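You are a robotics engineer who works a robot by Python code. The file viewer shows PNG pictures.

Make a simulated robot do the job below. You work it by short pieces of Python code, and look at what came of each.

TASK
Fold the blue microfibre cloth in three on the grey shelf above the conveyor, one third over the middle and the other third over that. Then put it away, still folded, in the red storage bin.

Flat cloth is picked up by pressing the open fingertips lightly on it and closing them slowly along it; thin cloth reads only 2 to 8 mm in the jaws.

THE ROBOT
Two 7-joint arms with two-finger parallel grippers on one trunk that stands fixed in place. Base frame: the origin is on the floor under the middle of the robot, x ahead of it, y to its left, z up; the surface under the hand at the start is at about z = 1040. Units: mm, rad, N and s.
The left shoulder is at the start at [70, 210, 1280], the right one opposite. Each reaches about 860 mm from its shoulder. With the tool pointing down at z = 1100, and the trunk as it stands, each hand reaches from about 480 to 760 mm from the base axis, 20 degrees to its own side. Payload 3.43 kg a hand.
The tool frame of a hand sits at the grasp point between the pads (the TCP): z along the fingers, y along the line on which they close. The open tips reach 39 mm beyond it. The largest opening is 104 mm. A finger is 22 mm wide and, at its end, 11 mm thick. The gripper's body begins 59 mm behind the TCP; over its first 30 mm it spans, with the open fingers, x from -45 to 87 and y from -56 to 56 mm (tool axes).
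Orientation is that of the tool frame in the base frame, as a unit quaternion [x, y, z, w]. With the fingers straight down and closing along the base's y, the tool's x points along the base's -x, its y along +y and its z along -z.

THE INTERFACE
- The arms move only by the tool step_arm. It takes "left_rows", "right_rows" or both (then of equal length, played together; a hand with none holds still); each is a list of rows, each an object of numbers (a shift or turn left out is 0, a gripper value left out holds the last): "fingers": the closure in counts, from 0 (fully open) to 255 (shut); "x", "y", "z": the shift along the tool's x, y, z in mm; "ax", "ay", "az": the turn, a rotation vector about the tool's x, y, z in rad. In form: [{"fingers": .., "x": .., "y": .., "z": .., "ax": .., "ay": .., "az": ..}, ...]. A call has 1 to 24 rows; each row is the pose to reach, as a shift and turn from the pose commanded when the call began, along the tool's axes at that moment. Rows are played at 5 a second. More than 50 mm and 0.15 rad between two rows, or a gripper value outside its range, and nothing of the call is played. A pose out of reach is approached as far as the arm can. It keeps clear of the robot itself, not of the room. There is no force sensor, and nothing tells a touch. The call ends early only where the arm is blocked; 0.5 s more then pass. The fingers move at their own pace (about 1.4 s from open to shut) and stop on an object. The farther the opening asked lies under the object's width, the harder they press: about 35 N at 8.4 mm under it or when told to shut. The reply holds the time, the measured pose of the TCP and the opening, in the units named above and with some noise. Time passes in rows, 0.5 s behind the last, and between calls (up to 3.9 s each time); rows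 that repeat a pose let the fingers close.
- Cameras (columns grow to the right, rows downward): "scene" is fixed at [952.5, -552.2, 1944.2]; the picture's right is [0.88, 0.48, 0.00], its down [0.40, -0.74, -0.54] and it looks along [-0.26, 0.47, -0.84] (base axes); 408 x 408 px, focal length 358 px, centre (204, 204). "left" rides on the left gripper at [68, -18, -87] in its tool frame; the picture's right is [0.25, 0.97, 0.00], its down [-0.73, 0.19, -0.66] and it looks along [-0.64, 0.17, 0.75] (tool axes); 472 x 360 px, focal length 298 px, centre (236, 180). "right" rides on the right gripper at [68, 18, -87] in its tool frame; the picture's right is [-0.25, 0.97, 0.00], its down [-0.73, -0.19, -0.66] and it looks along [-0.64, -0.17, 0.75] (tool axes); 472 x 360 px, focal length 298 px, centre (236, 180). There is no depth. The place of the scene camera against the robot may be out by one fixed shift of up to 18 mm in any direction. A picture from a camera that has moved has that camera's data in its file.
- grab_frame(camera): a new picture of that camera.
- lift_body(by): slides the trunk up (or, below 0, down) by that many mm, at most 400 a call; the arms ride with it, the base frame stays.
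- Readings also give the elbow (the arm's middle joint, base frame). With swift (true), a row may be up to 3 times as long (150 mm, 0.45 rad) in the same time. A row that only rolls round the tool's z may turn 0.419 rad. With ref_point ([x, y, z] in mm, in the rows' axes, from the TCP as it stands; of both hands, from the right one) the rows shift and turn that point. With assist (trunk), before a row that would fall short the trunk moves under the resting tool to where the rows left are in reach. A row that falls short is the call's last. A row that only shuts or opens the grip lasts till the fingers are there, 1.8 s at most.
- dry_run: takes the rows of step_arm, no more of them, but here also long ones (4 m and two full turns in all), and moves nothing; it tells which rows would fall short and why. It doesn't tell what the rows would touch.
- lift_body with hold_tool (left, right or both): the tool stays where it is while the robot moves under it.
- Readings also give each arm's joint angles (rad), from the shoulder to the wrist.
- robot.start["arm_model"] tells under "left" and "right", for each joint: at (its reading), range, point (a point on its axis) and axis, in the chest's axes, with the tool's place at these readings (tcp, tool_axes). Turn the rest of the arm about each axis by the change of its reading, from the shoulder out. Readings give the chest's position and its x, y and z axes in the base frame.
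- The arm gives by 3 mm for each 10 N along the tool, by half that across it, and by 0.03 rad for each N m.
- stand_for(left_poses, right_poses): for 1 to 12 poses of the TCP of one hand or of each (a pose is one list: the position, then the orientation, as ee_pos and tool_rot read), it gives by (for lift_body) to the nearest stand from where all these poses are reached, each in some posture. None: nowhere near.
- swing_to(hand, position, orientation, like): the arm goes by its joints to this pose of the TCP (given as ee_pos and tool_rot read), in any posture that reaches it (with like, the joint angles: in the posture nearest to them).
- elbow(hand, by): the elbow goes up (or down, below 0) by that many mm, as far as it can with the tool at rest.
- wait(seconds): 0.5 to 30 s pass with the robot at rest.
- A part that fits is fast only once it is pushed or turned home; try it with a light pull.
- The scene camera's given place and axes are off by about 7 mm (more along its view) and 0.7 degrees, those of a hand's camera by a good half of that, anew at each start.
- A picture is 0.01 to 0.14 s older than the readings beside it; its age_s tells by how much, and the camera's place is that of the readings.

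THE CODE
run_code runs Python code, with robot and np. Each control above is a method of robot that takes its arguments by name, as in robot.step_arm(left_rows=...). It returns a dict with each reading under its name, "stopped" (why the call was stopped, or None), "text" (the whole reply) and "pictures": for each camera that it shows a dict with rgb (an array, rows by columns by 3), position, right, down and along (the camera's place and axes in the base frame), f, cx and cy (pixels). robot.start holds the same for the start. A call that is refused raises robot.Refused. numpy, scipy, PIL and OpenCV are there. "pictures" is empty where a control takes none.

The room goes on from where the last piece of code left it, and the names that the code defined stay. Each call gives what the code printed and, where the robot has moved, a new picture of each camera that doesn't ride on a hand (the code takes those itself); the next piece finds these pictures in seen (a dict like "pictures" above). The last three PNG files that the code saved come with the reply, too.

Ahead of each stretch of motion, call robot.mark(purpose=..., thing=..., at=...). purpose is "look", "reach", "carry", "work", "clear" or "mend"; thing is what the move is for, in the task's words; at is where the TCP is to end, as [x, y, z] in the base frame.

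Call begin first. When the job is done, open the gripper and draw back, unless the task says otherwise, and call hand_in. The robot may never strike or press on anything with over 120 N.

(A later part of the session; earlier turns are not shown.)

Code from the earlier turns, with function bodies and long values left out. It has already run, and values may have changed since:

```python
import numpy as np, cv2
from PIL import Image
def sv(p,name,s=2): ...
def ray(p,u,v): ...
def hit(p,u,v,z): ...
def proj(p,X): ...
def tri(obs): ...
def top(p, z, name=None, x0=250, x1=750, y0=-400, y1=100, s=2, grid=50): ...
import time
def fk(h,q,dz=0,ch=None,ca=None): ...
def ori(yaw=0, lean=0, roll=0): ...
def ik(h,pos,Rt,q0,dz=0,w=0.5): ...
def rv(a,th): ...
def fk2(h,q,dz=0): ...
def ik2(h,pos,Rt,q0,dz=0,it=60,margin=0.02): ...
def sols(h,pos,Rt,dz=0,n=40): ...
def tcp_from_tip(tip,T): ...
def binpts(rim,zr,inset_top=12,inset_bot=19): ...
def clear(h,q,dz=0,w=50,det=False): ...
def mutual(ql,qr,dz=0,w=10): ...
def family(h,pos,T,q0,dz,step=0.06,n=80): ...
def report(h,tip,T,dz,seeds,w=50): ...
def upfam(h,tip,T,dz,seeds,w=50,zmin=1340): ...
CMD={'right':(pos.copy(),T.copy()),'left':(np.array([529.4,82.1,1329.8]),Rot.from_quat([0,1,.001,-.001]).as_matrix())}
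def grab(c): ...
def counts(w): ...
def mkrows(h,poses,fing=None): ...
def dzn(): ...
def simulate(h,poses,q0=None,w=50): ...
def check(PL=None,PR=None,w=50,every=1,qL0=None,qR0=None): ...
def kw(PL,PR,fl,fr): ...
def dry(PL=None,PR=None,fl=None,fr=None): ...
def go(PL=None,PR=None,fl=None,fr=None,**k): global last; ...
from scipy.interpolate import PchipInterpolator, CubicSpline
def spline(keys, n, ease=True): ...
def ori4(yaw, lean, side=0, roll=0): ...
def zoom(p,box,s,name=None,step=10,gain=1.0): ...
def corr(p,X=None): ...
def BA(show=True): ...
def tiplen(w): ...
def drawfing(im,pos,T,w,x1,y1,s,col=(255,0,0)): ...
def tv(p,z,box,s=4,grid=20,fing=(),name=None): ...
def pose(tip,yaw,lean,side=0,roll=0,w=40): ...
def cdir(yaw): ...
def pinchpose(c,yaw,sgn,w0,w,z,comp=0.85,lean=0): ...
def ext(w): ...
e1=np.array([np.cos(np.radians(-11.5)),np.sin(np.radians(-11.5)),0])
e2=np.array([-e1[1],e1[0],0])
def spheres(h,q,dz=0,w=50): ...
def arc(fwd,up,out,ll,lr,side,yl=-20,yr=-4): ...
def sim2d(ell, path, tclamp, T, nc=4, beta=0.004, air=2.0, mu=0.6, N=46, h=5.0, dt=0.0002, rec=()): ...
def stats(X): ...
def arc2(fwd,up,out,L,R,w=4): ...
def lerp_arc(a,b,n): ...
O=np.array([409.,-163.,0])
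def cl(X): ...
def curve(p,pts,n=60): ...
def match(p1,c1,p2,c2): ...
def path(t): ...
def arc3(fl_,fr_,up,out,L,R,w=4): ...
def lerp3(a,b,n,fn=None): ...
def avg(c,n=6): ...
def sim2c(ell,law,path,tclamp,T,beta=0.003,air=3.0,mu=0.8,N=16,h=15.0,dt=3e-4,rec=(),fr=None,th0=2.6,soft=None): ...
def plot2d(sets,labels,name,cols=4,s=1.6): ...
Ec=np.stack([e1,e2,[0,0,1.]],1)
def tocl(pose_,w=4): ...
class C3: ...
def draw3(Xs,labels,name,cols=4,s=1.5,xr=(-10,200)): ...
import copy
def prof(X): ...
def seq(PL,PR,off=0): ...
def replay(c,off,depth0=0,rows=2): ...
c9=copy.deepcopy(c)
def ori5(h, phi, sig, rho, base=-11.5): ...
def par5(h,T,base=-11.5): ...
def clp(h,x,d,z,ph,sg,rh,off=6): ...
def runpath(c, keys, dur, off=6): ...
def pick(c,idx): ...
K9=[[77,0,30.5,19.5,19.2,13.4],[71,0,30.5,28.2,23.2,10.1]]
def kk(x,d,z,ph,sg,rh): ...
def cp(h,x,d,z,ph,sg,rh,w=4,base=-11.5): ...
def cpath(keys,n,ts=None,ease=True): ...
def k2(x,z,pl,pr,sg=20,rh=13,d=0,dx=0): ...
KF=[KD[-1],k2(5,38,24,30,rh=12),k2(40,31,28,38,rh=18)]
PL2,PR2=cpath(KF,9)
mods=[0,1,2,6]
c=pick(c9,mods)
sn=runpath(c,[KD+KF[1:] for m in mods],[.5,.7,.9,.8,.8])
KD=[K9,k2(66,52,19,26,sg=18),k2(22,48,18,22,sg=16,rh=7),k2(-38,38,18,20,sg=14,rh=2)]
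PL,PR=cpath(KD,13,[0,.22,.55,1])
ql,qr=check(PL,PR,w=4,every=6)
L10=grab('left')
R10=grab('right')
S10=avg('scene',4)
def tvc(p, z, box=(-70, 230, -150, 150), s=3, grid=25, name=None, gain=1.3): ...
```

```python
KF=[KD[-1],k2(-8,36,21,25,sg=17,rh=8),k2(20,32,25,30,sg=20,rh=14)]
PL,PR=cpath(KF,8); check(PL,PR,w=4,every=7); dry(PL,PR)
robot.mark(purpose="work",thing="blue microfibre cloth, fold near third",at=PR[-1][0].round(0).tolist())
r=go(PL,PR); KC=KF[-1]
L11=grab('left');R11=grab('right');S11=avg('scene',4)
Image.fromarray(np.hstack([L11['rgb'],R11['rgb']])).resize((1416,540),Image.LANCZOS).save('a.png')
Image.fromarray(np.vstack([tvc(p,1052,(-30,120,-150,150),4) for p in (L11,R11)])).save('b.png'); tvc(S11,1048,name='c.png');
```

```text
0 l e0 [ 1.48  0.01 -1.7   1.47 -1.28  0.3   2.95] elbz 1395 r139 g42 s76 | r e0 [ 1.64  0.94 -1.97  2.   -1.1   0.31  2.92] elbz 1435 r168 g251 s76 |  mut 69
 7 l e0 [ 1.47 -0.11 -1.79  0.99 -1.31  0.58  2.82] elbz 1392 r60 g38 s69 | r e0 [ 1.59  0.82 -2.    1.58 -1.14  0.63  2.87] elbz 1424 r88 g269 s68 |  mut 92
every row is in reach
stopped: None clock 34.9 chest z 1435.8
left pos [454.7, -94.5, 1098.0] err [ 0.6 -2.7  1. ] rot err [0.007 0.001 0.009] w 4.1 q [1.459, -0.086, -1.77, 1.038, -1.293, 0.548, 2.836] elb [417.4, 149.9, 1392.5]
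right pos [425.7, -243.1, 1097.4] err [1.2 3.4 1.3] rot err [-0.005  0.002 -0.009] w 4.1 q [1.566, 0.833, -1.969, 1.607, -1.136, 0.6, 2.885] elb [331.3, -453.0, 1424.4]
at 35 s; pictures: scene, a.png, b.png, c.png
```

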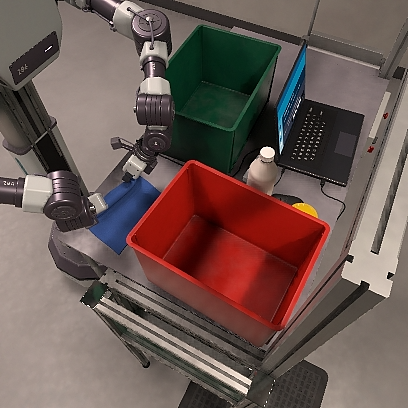

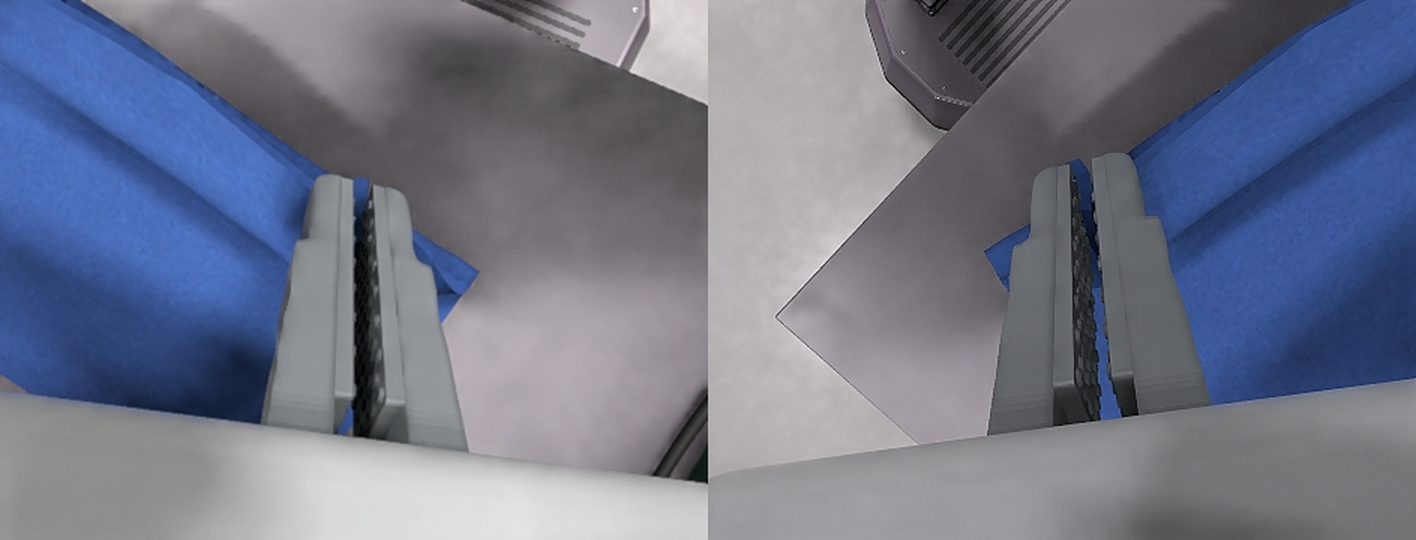

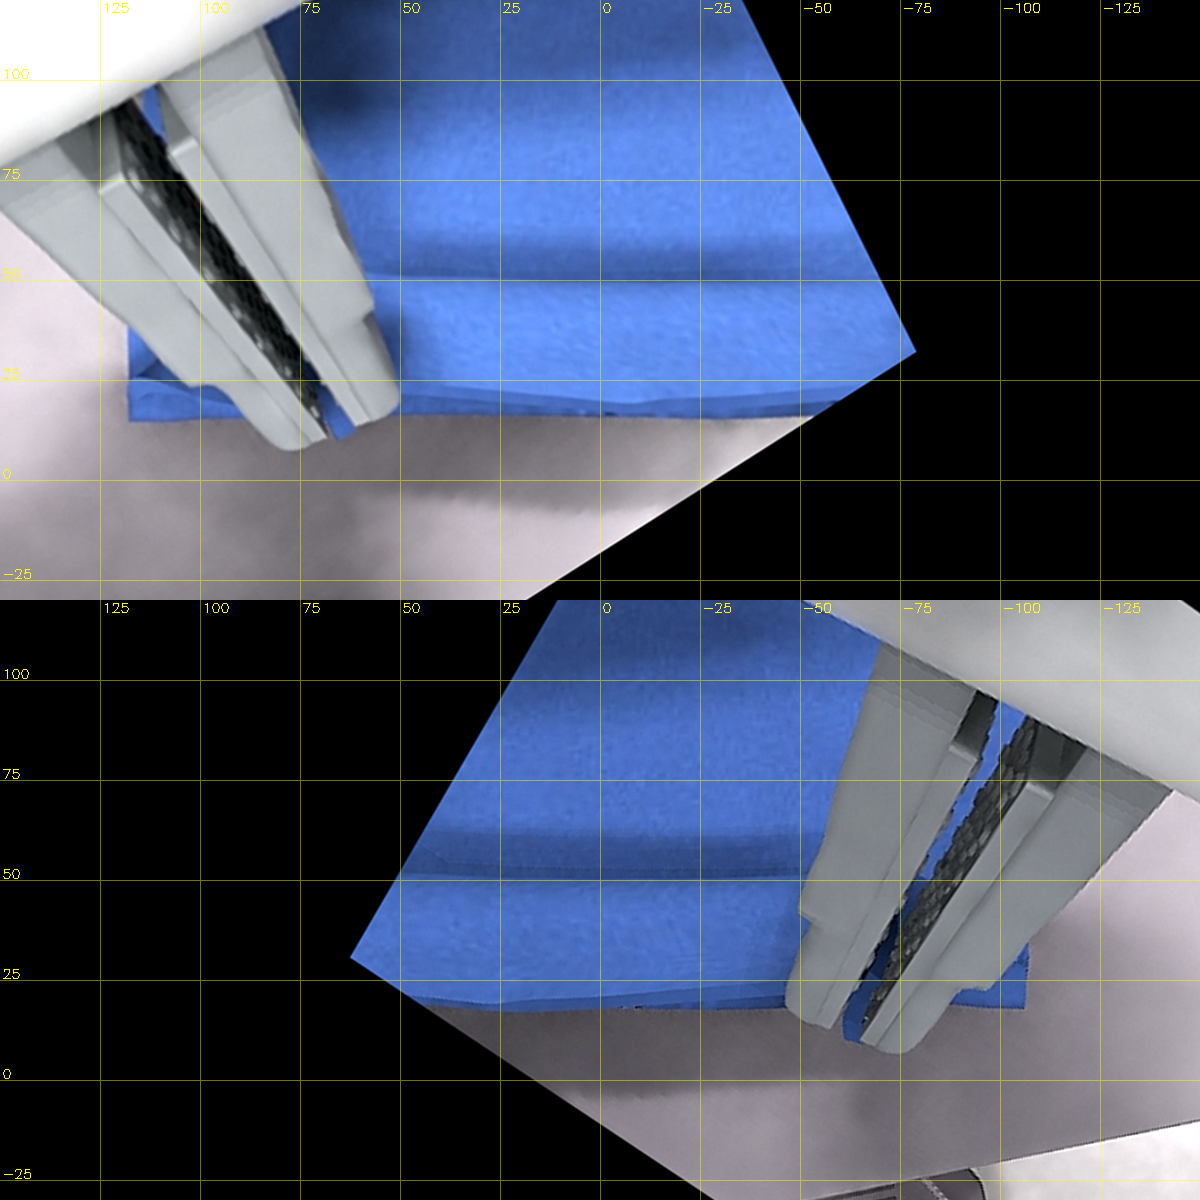

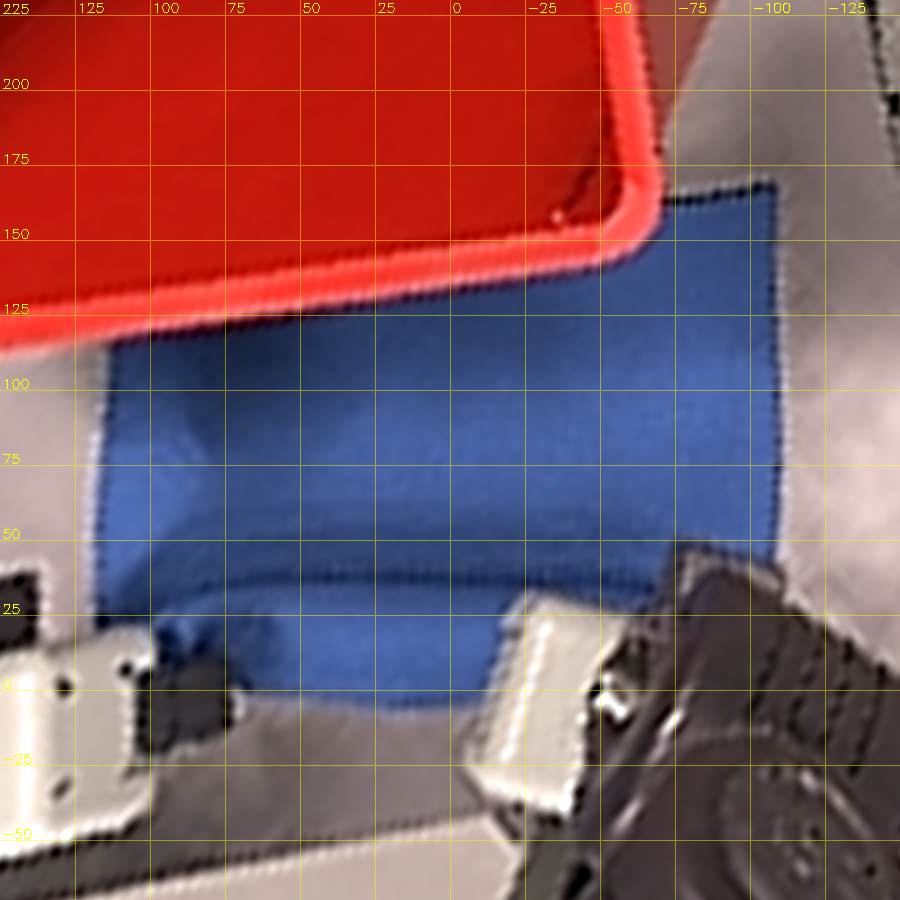

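```python
t0=time.time()
ells=[11,12,13,14.5]
c=C3(ells,x0=-47,beta=.002,ksh=6e4); 
a0=[clp(h,-42,0,0,0,0,0) for h in ('left','right')]; c.pinch(dict(left=a0[0],right=a0[1]),depth0=3)
sn=runpath(c,[[k2(-42,0,0,0,0,0),KD[-1],k2(0,36,21,25,sg=17,rh=8),k2(32,32,25,30,sg=20,rh=14)]]*4,[.5,.7,.7]); c11=copy.deepcopy(c)
print([prof(x) for x in c.x])
strat=[(42,27,30,42,22,0),(42,36,30,42,22,0),(36,44,30,42,22,0),(50,22,30,42,22,0),(42,34,30,42,22,150),(42,34,30,42,22,300)]
c=pick(c11,[m for m in range(4) for s_ in strat])
keys=[[k2(32,32,25,30,sg=20,rh=14),k2(x-v*.1,z,pl,pr,sg=20,rh=rh),k2(x,z,pl,pr,sg=20,rh=rh)] for m in range(4) for x,z,pl,pr,rh,v in strat]
sn=runpath(c,keys,[.7,.1]); c.run(.8); print(time.time()-t0)
for i,l_ in enumerate(['%g %s'%(e,s_) for e in ells for s_ in strat]): print(l_,prof(sn[1][i]),'|',prof(c.x[i]))
zoom(L11,(260,120,340,230),9,'a.png',gain=1.5);zoom(R11,(160,120,240,230),9,'b.png',gain=1.8);
```

```text
['edge(29,28) top r3(58,2) fold r5(28,-0) end178', 'edge(29,27) top r3(58,3) fold r5(28,-0) end178', 'edge(30,27) top r3(58,4) fold r5(28,-0) end178', 'edge(32,30) top r2(59,19) fold r5(28,-0) end178']
46.019742012023926
11 (42, 27, 30, 42, 22, 0) edge(42,24) top r2(68,11) fold r5(29,-0) end179 | edge(44,-0) top r2(74,-0) fold r5(29,-0) end179
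11 (42, 36, 30, 42, 22, 0) edge(42,33) top r2(66,17) fold r5(29,-0) end179 | edge(44,-0) top r2(74,-0) fold r5(29,-0) end179
11 (36, 44, 30, 42, 22, 0) edge(36,42) top r2(61,26) fold r5(29,0) end179 | edge(44,-0) top r2(74,-0) fold r5(29,-0) end179
11 (50, 22, 30, 42, 22, 0) edge(51,18) top r2(74,2) fold r5(29,-0) end179 | edge(44,-0) top r2(74,-0) fold r5(29,-0) end179
11 (42, 34, 30, 42, 22, 150) edge(43,34) top r2(66,16) fold r5(29,-0) end178 | edge(43,-0) top r2(73,-0) fold r5(28,-0) end178
11 (42, 34, 30, 42, 22, 300) edge(43,37) top r2(64,16) fold r5(29,-0) end178 | edge(103,-0) top r0(103,-0) fold r5(28,-0) end178
12 (42, 27, 30, 42, 22, 0) edge(41,23) top r2(68,11) fold r5(29,-0) end179 | edge(44,-0) top r2(74,-0) fold r5(29,-0) end179
12 (42, 36, 30, 42, 22, 0) edge(42,33) top r2(66,17) fold r5(29,-0) end179 | edge(43,-0) top r2(73,-0) fold r5(29,-0) end179
12 (36, 44, 30, 42, 22, 0) edge(35,41) top r2(61,26) fold r5(29,0) end179 | edge(44,-0) top r2(74,-0) fold r5(29,-0) end179
12 (50, 22, 30, 42, 22, 0) edge(51,18) top r2(74,2) fold r5(29,-0) end179 | edge(45,-0) top r2(74,-0) fold r5(29,-0) end179
12 (42, 34, 30, 42, 22, 150) edge(42,33) top r2(66,16) fold r5(29,-0) end179 | edge(44,-0) top r2(73,-0) fold r5(29,-0) end178
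12 (42, 34, 30, 42, 22, 300) edge(42,36) top r2(64,16) fold r5(29,-0) end178 | edge(103,-0) top r0(103,-0) fold r5(28,-0) end178
13 (42, 27, 30, 42, 22, 0) edge(41,23) top r2(68,11) fold r5(29,-0) end179 | edge(45,-0) top r2(74,-0) fold r5(29,-0) end179
13 (42, 36, 30, 42, 22, 0) edge(42,33) top r2(66,18) fold r5(29,-0) end179 | edge(44,-0) top r2(73,-0) fold r5(29,-0) end179
13 (36, 44, 30, 42, 22, 0) edge(35,41) top r2(61,26) fold r5(29,0) end179 | edge(42,-0) top r2(72,-0) fold r5(29,-0) end179
13 (50, 22, 30, 42, 22, 0) edge(51,19) top r2(74,3) fold r5(29,-0) end179 | edge(104,-0) top r0(104,-0) fold r5(29,-0) end179
13 (42, 34, 30, 42, 22, 150) edge(42,32) top r2(65,16) fold r5(29,-0) end179 | edge(103,-0) top r0(103,-0) fold r5(28,-0) end178
13 (42, 34, 30, 42, 22, 300) edge(42,35) top r2(63,16) fold r5(29,-0) end178 | edge(103,-0) top r0(103,-0) fold r5(29,-0) end178
14.5 (42, 27, 30, 42, 22, 0) edge(42,24) top r2(68,11) fold r5(29,-0) end179 | edge(103,-0) top r0(103,-0) fold r5(29,-0) end179
14.5 (42, 36, 30, 42, 22, 0) edge(42,34) top r2(67,18) fold r5(29,-0) end179 | edge(102,-0) top r0(102,-0) fold r5(29,-0) end179
14.5 (36, 44, 30, 42, 22, 0) edge(35,41) top r2(61,27) fold r5(29,0) end179 | edge(102,-0) top r0(102,-0) fold r5(29,-0) end179
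14.5 (50, 22, 30, 42, 22, 0) edge(52,20) top r2(74,3) fold r5(29,-0) end179 | edge(103,-0) top r0(103,-0) fold r5(29,-0) end179
14.5 (42, 34, 30, 42, 22, 150) edge(42,33) top r2(66,17) fold r5(29,-0) end178 | edge(102,-0) top r0(102,-0) fold r5(29,-0) end179
14.5 (42, 34, 30, 42, 22, 300) edge(42,34) top r2(63,16) fold r5(29,-0) end178 | edge(102,-0) top r0(102,-0) fold r5(29,-0) end179
at 35 s; pictures: a.png, b.png
```

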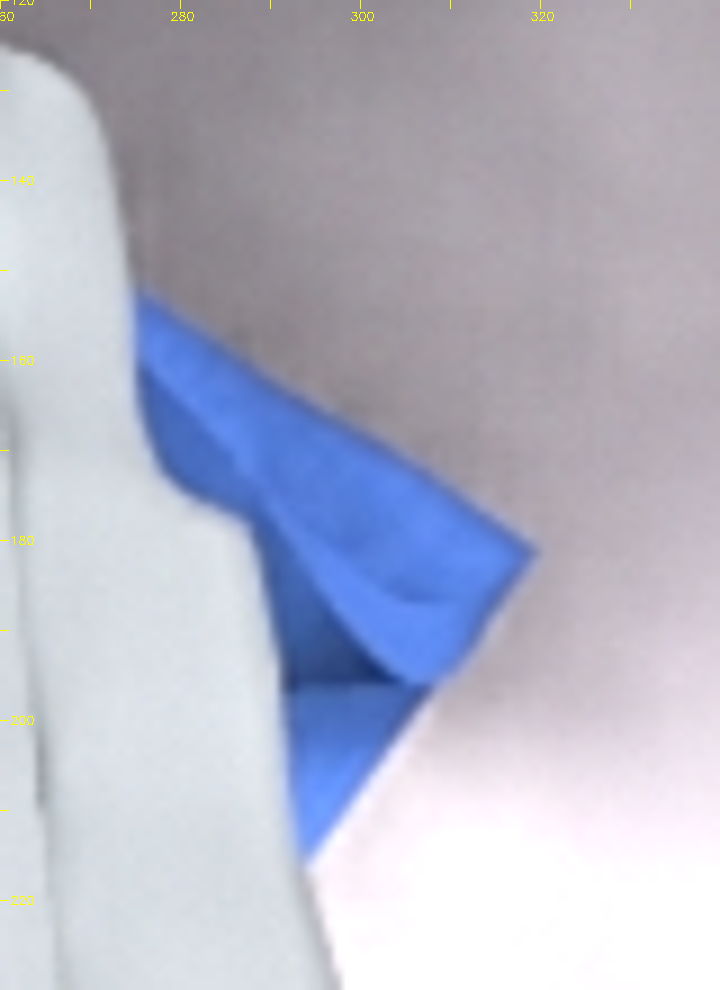

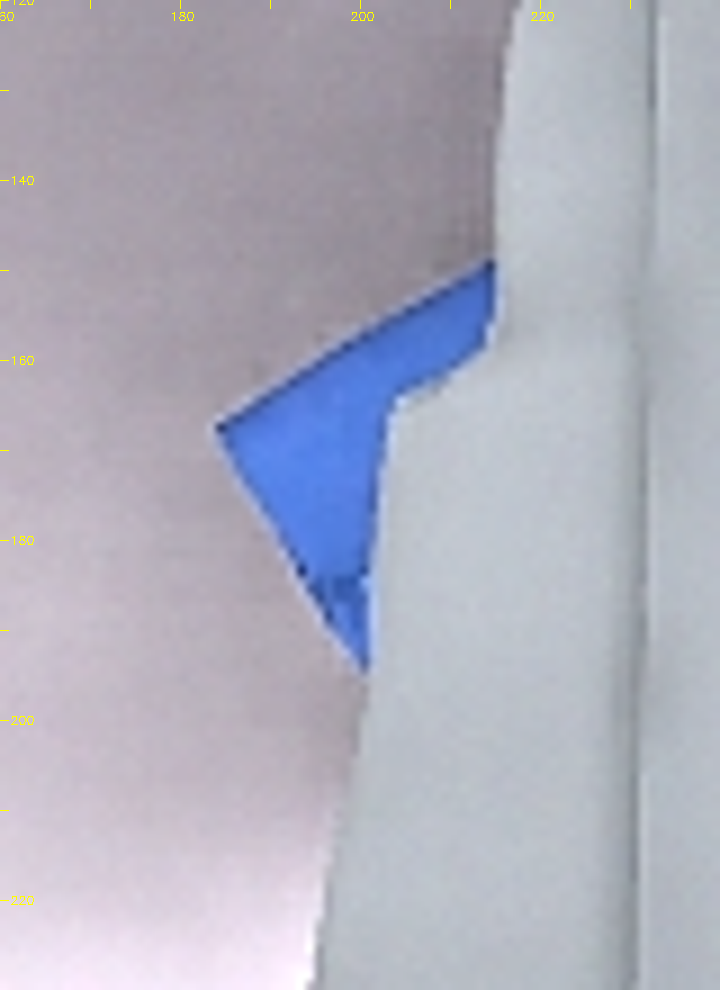

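```python
KF=[KC,k2(36,24,30,38,sg=20,rh=19)]
PL,PR=cpath(KF,4); check(PL,PR,w=4,every=7); dry(PL,PR)
robot.mark(purpose="work",thing="blue microfibre cloth, fold near third",at=PR[-1][0].round(0).tolist())
r=go(PL,PR); KC=KF[-1]
L12=grab('left');R12=grab('right');S12=avg('scene',4)
def show3(Lp,Rp,Sp,z=1052,box=(-30,120,-150,150)):
    Image.fromarray(np.hstack([Lp['rgb'],Rp['rgb']])).resize((1416,540),Image.LANCZOS).save('a.png')
    Image.fromarray(np.vstack([tvc(p,z,box,4) for p in (Lp,Rp)])).save('b.png'); tvc(Sp,1048,name='c.png')
show3(L12,R12,S12)
```

```text
0 l e0 [ 1.47 -0.15 -1.83  0.91 -1.32  0.64  2.79] elbz 1394 r53 g40 s67 | r e0 [ 1.56  0.79 -2.    1.52 -1.17  0.66  2.85] elbz 1422 r79 g269 s66 |  mut 92
 3 l e0 [ 1.48 -0.33 -2.18  0.59 -1.27  1.04  2.75] elbz 1390 r26 g47 s60 | r e0 [ 1.54  0.66 -2.08  1.27 -1.24  0.85  2.78] elbz 1413 r48 g274 s58 |  mut 94
every row is in reach
stopped: None clock 36.2 chest z 1434.4
left pos [473.5, -99.9, 1086.3] err [ 1.9 -4.5 -1.8] rot err [0.008 0.004 0.009] w 4.1 q [1.494, -0.286, -2.103, 0.67, -1.26, 0.963, 2.78] elb [401.4, 80.6, 1391.9]
right pos [444.7, -246.4, 1088.5] err [1.8 3.9 2.3] rot err [-0.01   0.004 -0.008] w 4.1 q [1.545, 0.684, -2.046, 1.319, -1.241, 0.822, 2.81] elb [364.0, -412.2, 1413.6]
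at 36 s; pictures: scene, a.png, b.png, c.png
```

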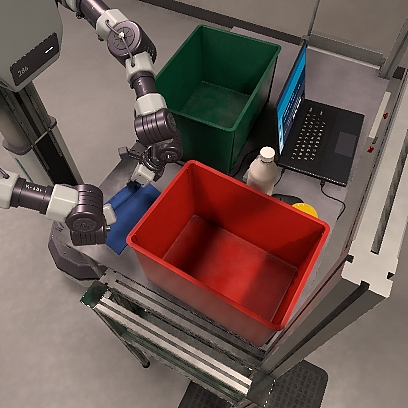

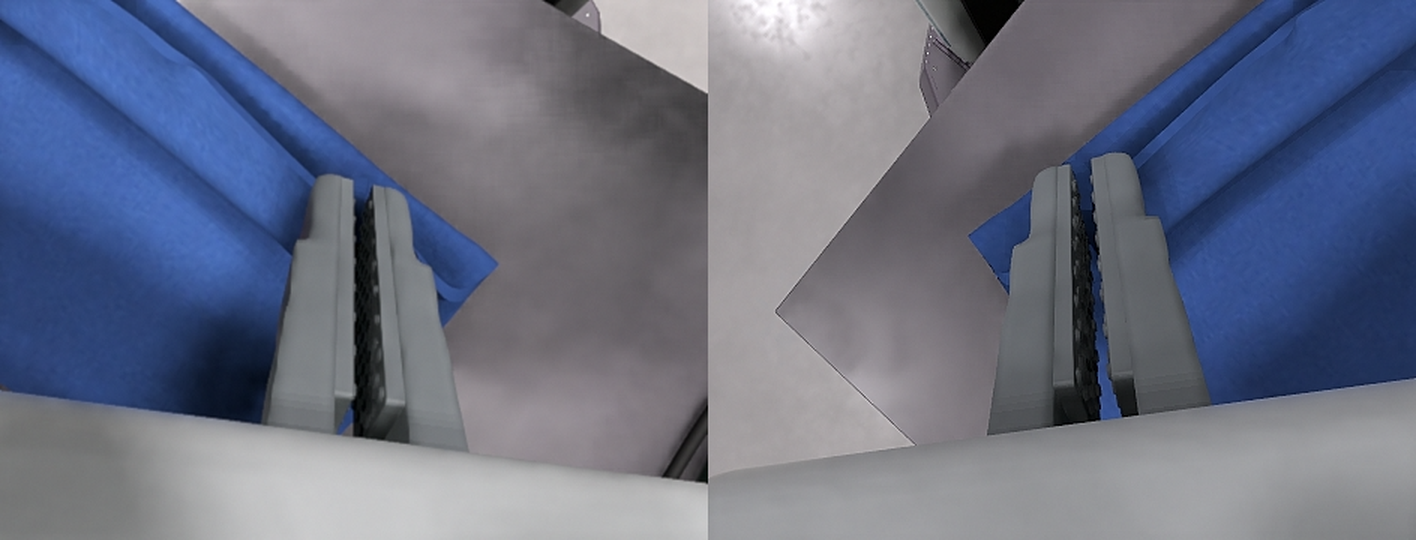

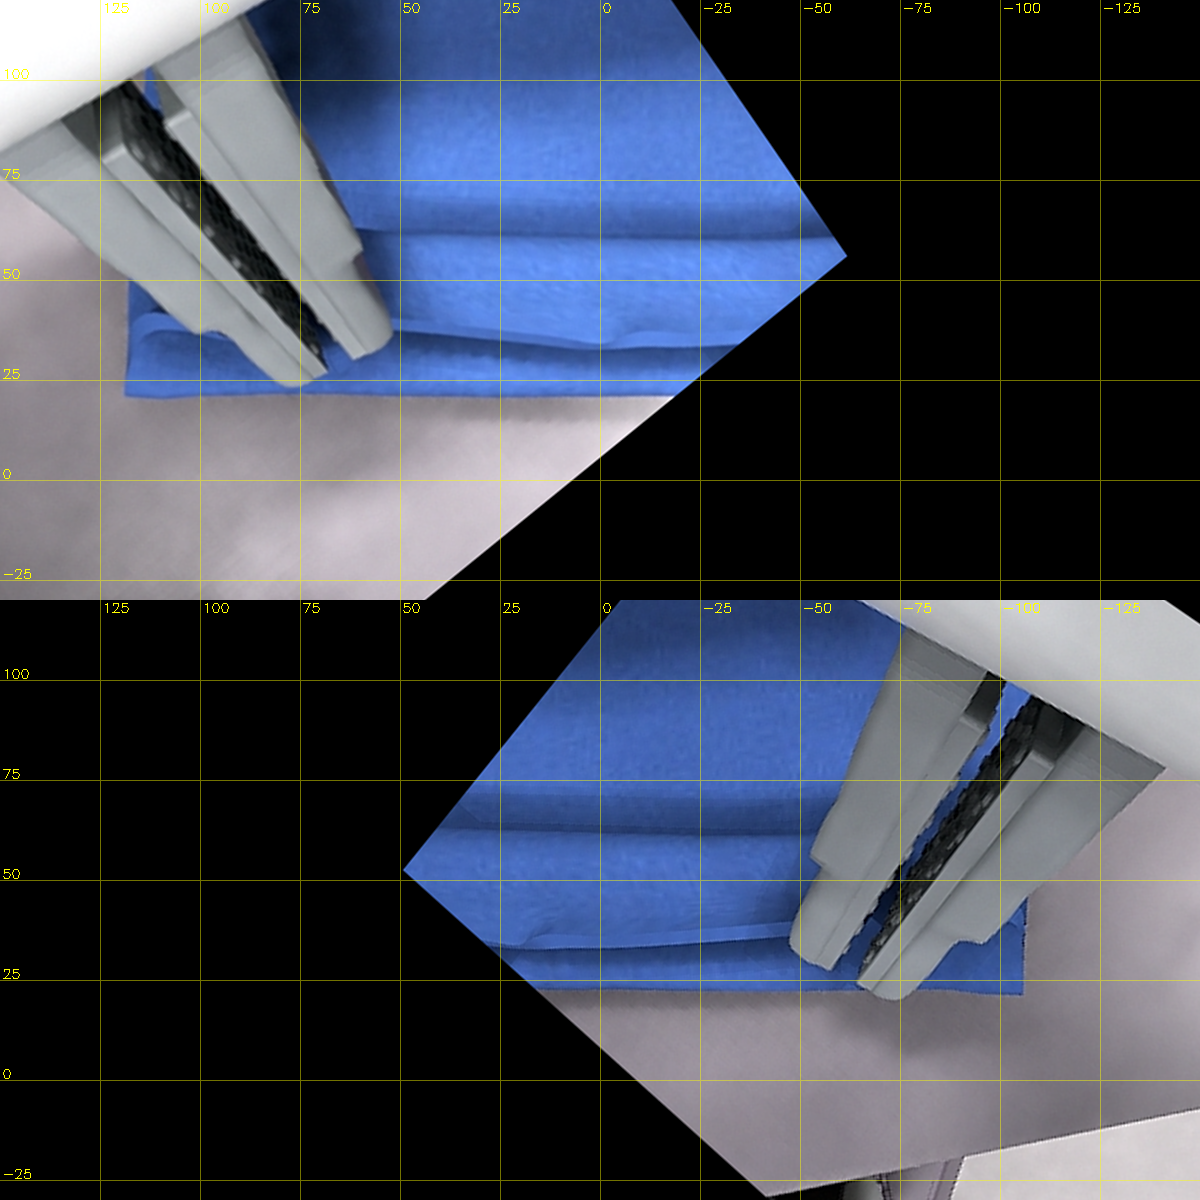

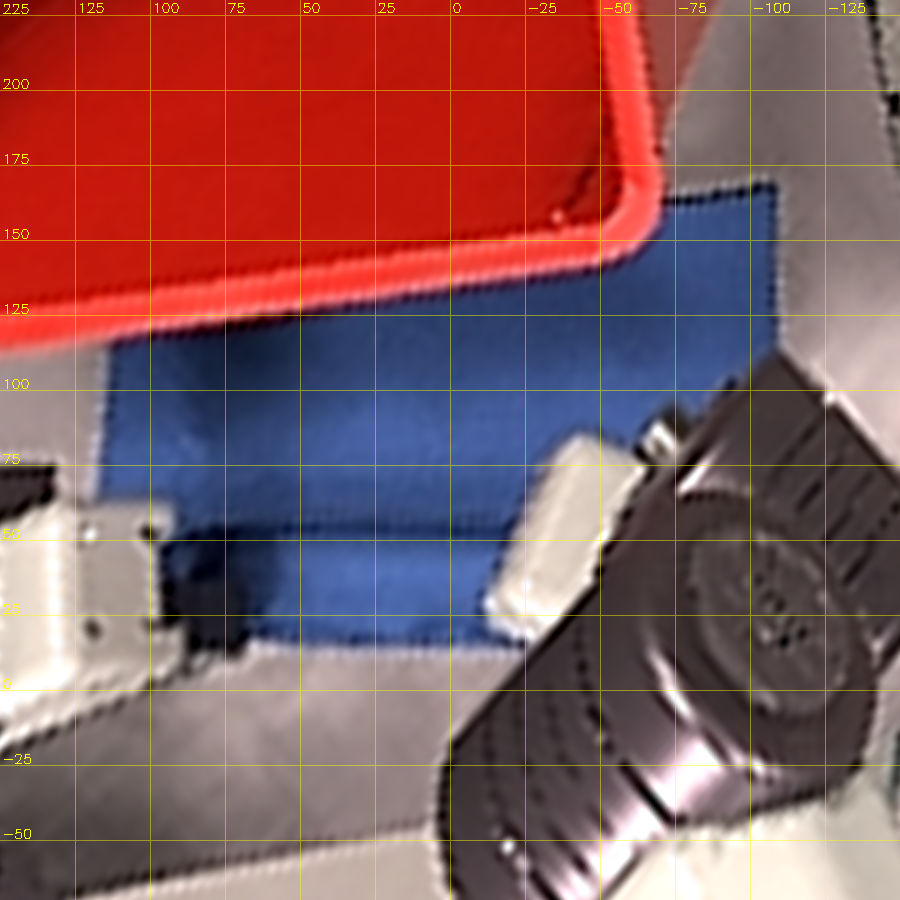

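```python
KF=[KC,k2(42,26,29,36,sg=20,rh=19),k2(56,31,26,32,sg=19,rh=17),k2(72,41,22,26,sg=17,rh=13,d=-3),k2(84,52,19,22,sg=15,rh=10,d=-6),k2(88,57,18,20,sg=14,rh=9,d=-7)]
PL=[cp('left',*k[0]) for k in KF[1:]];PR=[cp('right',*k[1]) for k in KF[1:]]
f=[counts(w) for w in (13,17,24,32,40)]
check(PL,PR,w=30,every=2); dry(PL,PR,f,f)
robot.mark(purpose="clear",thing="blue microfibre cloth, near third",at=PR[-1][0].round(0).tolist())
r=go(PL,PR,f,f); KC=KF[-1]
L13=grab('left');R13=grab('right');S13=avg('scene',4)
show3(L13,R13,S13,1049,(0,180,-150,150))
```

```text
0 l e0 [ 1.5  -0.32 -2.18  0.62 -1.23  1.03  2.79] elbz 1395 r24 g47 s60 | r e0 [ 1.55  0.68 -2.06  1.29 -1.24  0.81  2.79] elbz 1415 r49 g274 s60 |  mut 94
 2 l e0 [ 1.57 -0.33 -2.19  0.64 -1.18  0.96  2.71] elbz 1415 r21 g59 s76 | r e0 [ 1.64  0.71 -2.05  1.39 -1.2   0.66  2.74] elbz 1439 r47 g275 s76 |  mut 86
 4 l e0 [ 1.62 -0.34 -2.2   0.67 -1.17  0.92  2.67] elbz 1433 r32 g73 s94 | r e0 [ 1.7   0.72 -2.05  1.46 -1.19  0.57  2.71] elbz 1458 r58 g276 s93 |  mut 81
every row is in reach
stopped: None clock 37.9 chest z 1435.1
left pos [522.0, -100.7, 1123.0] err [ 2.7 -0.2 -0.8] rot err [-0.004 -0.004  0.001] w 39.4 q [1.621, -0.307, -2.135, 0.71, -1.201, 0.85, 2.658] elb [398.4, 75.0, 1437.3]
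right pos [486.7, -263.1, 1123.4] err [-0.2  0.7 -0.2] rot err [ 0.003 -0.002  0.001] w 39.5 q [1.714, 0.737, -2.053, 1.503, -1.18, 0.548, 2.744] elb [349.9, -425.3, 1462.5]
at 38 s; pictures: scene, a.png, b.png, c.png
```

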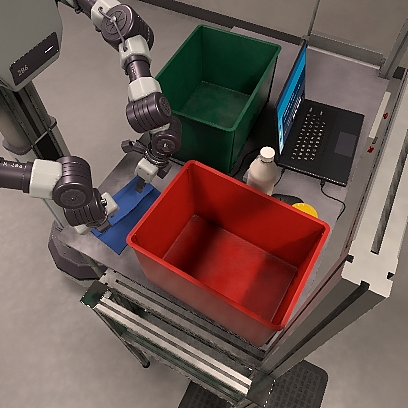

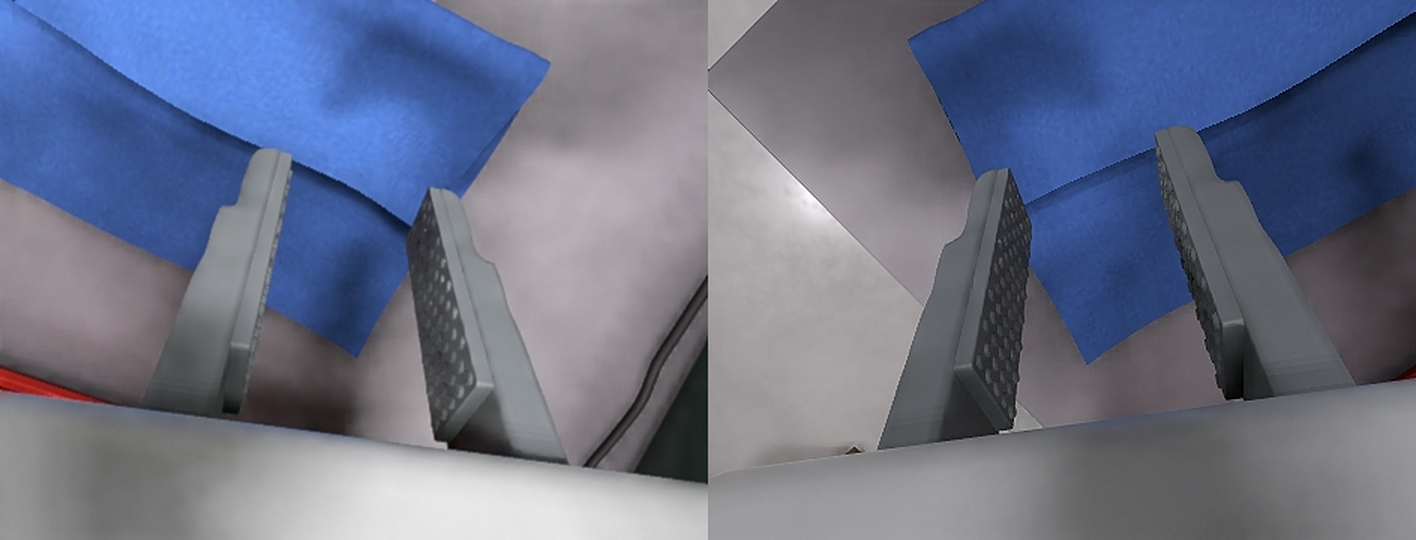

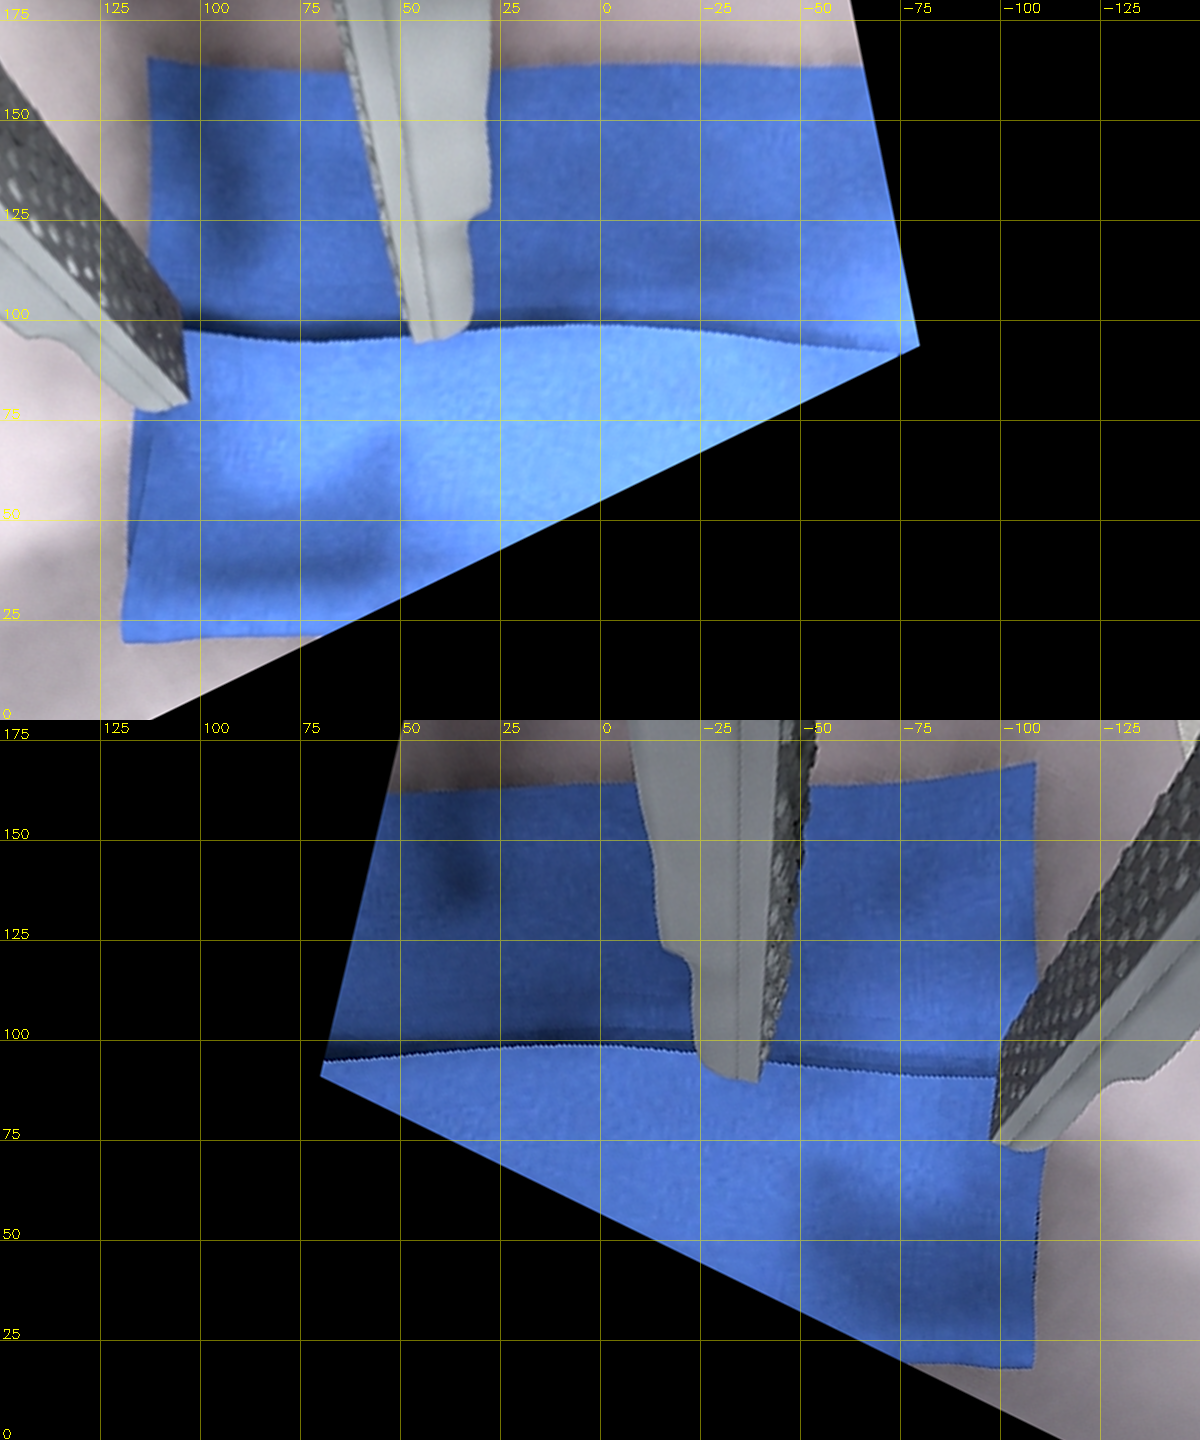

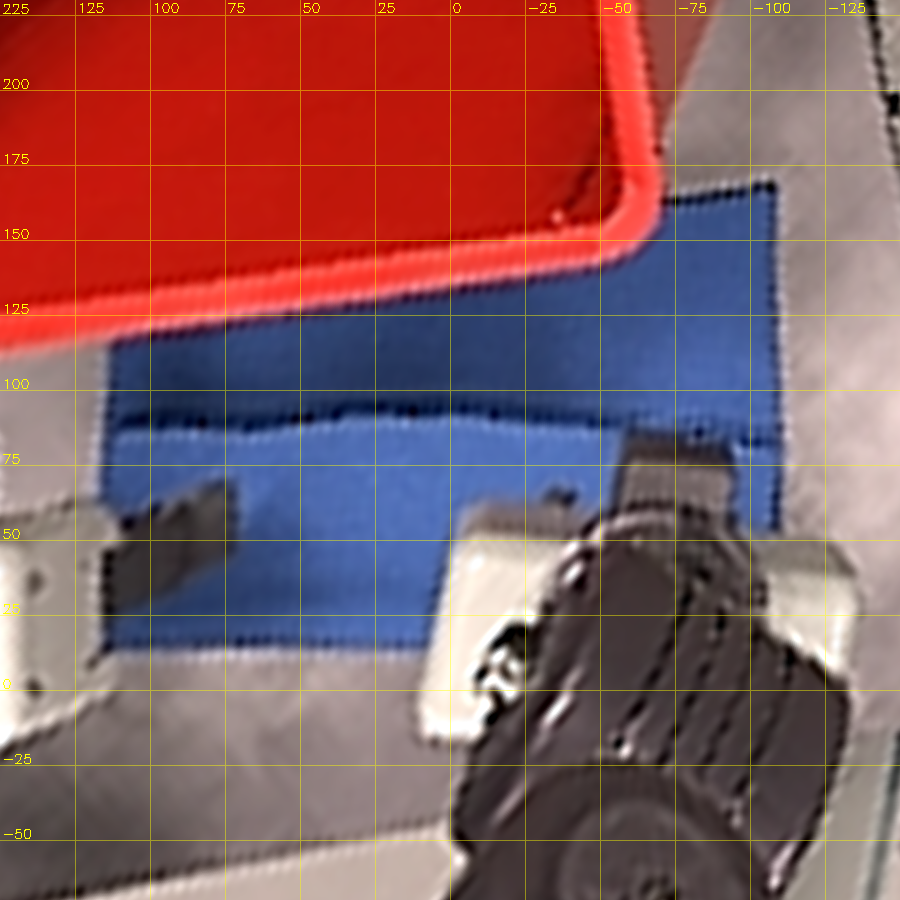

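```python
def cy(h,x,y,z,ph,sg,rh,w=40):
    T=ori5(h,ph,sg,rh); tip=O+[0,0,1043.5]+Ec@np.array([x,y,z]); return tip-tiplen(w)*T[:,2],T
def ypath(keys,n,ts=None,ease=True,w=40):
    K=np.array(keys,float); ts=np.linspace(0,1,len(K)) if ts is None else np.array(ts,float); f=PchipInterpolator(ts,K); s=np.arange(1,n+1)/n
    if ease: s=0.6*s+0.4*(1-np.cos(np.pi*s))/2
    V=f(ts[0]+s*(ts[-1]-ts[0])); return [cy('left',*v[0],w=w) for v in V],[cy('right',*v[1],w=w) for v in V]
def curkey(w):
    return [list(tocl(CMD[h],w)[0])+list(par5(h,CMD[h][1])) for h in ('left','right')]
K0=curkey(40); print(np.round(K0,1))
for phL,rhL in ((0,-8),(-6,-6),(-10,-6)):
    print('====',phL,rhL)
    K1=[[160,86,24,phL,0,rhL],[162,-80,24,-4,0,-4]]; K2=[[160,86,0,phL,0,rhL],[162,-80,0,-4,0,-4]]; K3=[[160,70,0,phL,0,rhL],[162,-64,0,-4,0,-4]]
    PL,PR=ypath([K0,K1],7); PL2,PR2=ypath([K1,K2,K3],2,ease=False)
    ql,qr=check(PL+PL2,PR+PR2,w=30,every=4); dry(PL+PL2,PR+PR2)
K4=[[140,71,28,-22,7,-8],[141,-65,28,-20,7,-8]]; K5=[[112,72,36,-38,12,-13],[112,-66,36,-38,12,-13]]; K6=[[88,72,31,-50,14,-18],[88,-66,31,-50,14,-18]]
PL3,PR3=ypath([K3,K4,K5,K6],10,w=4); check(PL3,PR3,w=4,every=3,qL0=ql,qR0=qr); dry(PL+PL2+PL3,PR+PR2+PR3)
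```

```text
[[ 87.7  76.9  56.2  18.   14.    9. ]
 [ 87.7 -76.9  56.2  20.   14.    9. ]]
==== 0 -8
 0 l e0 [ 1.62 -0.36 -2.23  0.64 -1.15  0.91  2.63] elbz 1432 r32 g78 s91 | r e0 [ 1.71  0.71 -2.07  1.47 -1.17  0.52  2.7 ] elbz 1462 r59 g276 s91 |  mut 77
 4 l e6 [ 1.68 -0.4  -2.44  0.79 -0.83  0.77  2.73] elbz 1448 r37 g95 s75 | r e0 [ 1.73  0.66 -2.12  1.53 -1.09  0.2   2.64] elbz 1466 r62 g270 s75 |  mut 54
 8 l e42 [ 1.53 -0.4  -2.23  0.64 -1.14  0.53  2.41] elbz 1404 r39 g81 s39 | r e0 [ 1.67  0.58 -2.14  1.51 -1.03  0.05  2.64] elbz 1449 r56 g251 s44 |  mut 35
left hand would fall short: row 5, 6, 7, 8, 9 (row 5: joint 2 at its end (1 is at the shoulder); short by 7.0 mm and 0.052 rad; no clear posture reaches the last pose from here; it does with the tool turned by [-0.087, -0.244, 0.0] rad about the base axes; with assist the robot looks for a place from which the rows are in reach)
==== -6 -6
 0 l e0 [ 1.62 -0.34 -2.19  0.67 -1.17  0.86  2.64] elbz 1434 r34 g78 s91 | r e0 [ 1.71  0.71 -2.07  1.47 -1.17  0.52  2.7 ] elbz 1462 r59 g276 s91 |  mut 77
 4 l e0 [ 1.63 -0.37 -2.21  0.75 -1.06  0.54  2.58] elbz 1437 r46 g98 s75 | r e0 [ 1.73  0.66 -2.12  1.53 -1.09  0.2   2.64] elbz 1466 r62 g270 s75 |  mut 50
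 8 l e7 [ 1.51 -0.4  -2.07  0.65 -1.13  0.25  2.41] elbz 1401 r50 g84 s44 | r e0 [ 1.67  0.58 -2.14  1.51 -1.03  0.05  2.64] elbz 1449 r56 g251 s44 |  mut 14
left hand would fall short: row 9 (row 9: joint 2 at its end (1 is at the shoulder); short by 9.0 mm and 0.0 rad; another posture of the arm reaches the last pose; with assist the robot looks for a place from which the rows are in reach)
==== -10 -6
 0 l e0 [ 1.62 -0.33 -2.17  0.69 -1.17  0.83  2.64] elbz 1435 r35 g77 s91 | r e0 [ 1.71  0.71 -2.07  1.47 -1.17  0.52  2.7 ] elbz 1462 r59 g276 s91 |  mut 77
 4 l e0 [ 1.64 -0.31 -2.13  0.88 -1.06  0.4   2.62] elbz 1442 r53 g95 s75 | r e0 [ 1.73  0.66 -2.12  1.53 -1.09  0.2   2.64] elbz 1466 r62 g270 s75 |  mut 50
 8 l e0 [ 1.57 -0.4  -2.22  0.8  -0.99  0.28  2.6 ] elbz 1418 r53 g92 s43 | r e0 [ 1.67  0.58 -2.14  1.51 -1.03  0.05  2.64] elbz 1449 r56 g251 s44 |  mut 10
every row is in reach
 0 l e0 [ 1.6  -0.32 -2.16  0.96 -0.97  0.17  2.65] elbz 1429 r60 g93 s50 | r e0 [ 1.68  0.63 -2.13  1.61 -1.   -0.03  2.65] elbz 1453 r71 g256 s51 |  mut 16
 3 l e0 [ 1.67 -0.13 -2.09  1.44 -0.84 -0.23  2.77] elbz 1454 r100 g66 s69 | r e0 [ 1.71  0.83 -2.14  1.97 -0.85 -0.42  2.62] elbz 1455 r121 g253 s70 |  mut 40
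 6 l e0 [ 1.66 -0.06 -2.18  1.79 -0.69 -0.74  2.75] elbz 1449 r138 g30 s56 | r e0 [ 1.53  1.03 -2.16  2.24 -0.4  -0.93  2.12] elbz 1411 r166 g253 s56 |  mut 61
 9 l e0 [ 1.62 -0.09 -2.28  1.89 -0.58 -1.03  2.67] elbz 1434 r159 g18 s28 | r e0 [ 1.16  1.11 -2.1   2.29  0.48 -1.04  1.18] elbz 1348 r187 g253 s32 |  mut 68
every row is in reach
at 38 s; pictures: scene
```

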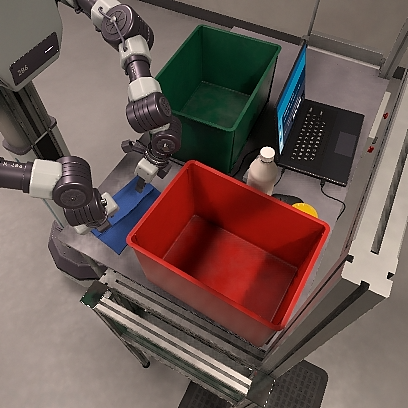

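```python
def W(x,y,z): return O+Ec@np.array([x,y,0.])+[0,0,z]
cL=W(163.5,86.5,0)[:2]; cR=W(166,-82,0)[:2]; oL=(-18,12); oR=(-7,8)
def keyof(h,p,w): return list(tocl(p,w)[0])+list(par5(h,p[1]))
def kp_(z): return [keyof('left',pose((*cL,1044.8+z),*oL),40),keyof('right',pose((*cR,1044.0+z),*oR),40)]
Km=np.array(K0)*.35+np.array(kp_(0))*.65; Km[:,2]=42
PL,PR=ypath([K0,Km,kp_(14)],8,[0,.55,1])
for z in (7,3,0): PL.append(pose((*cL,1044.8+z),*oL)); PR.append(pose((*cR,1044.0+z),*oR))
check(PL,PR,w=40,every=5); dry(PL,PR)
robot.mark(purpose="reach",thing="blue microfibre cloth, far corners",at=PR[-1][0].round(0).tolist())
r=go(PL,PR)
L14=grab('left');R14=grab('right')
Image.fromarray(np.hstack([L14['rgb'],R14['rgb']])).resize((1416,540),Image.LANCZOS).save('a.png')
Image.fromarray(np.vstack([tvc(p,1046,(80,200,-150,150),4) for p in (L14,R14)])).save('b.png')
```

```text
0 l e0 [ 1.63 -0.32 -2.15  0.71 -1.17  0.81  2.64] elbz 1437 r38 g78 s92 | r e0 [ 1.72  0.72 -2.07  1.48 -1.16  0.5   2.7 ] elbz 1464 r62 g276 s92 |  mut 77
 5 l e0 [ 1.64 -0.28 -2.12  0.95 -1.02  0.28  2.63] elbz 1444 r51 g92 s72 | r e0 [ 1.73  0.68 -2.12  1.6  -1.05  0.07  2.64] elbz 1466 r70 g270 s72 |  mut 51
10 l e0 [ 1.59 -0.3  -2.17  0.93 -0.96  0.18  2.61] elbz 1425 r50 g85 s44 | r e0 [ 1.67  0.65 -2.15  1.58 -0.99 -0.04  2.62] elbz 1449 r67 g271 s44 |  mut 47
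every row is in reach
stopped: None clock 40.6 chest z 1437.8
left pos [582.3, -109.2, 1073.0] err [ 1.  -0.1  2.6] rot err [ 0.003 -0.004  0.003] w 39.4 q [1.55, -0.262, -2.032, 0.944, -1.051, 0.068, 2.534] elb [407.0, 90.5, 1420.2]
right pos [551.9, -273.9, 1071.9] err [0.2 2.1 1.9] rot err [-0.002  0.005  0.   ] w 39.5 q [1.642, 0.672, -2.068, 1.597, -1.045, -0.079, 2.613] elb [363.2, -410.5, 1445.0]
at 41 s; pictures: scene, a.png, b.png
```

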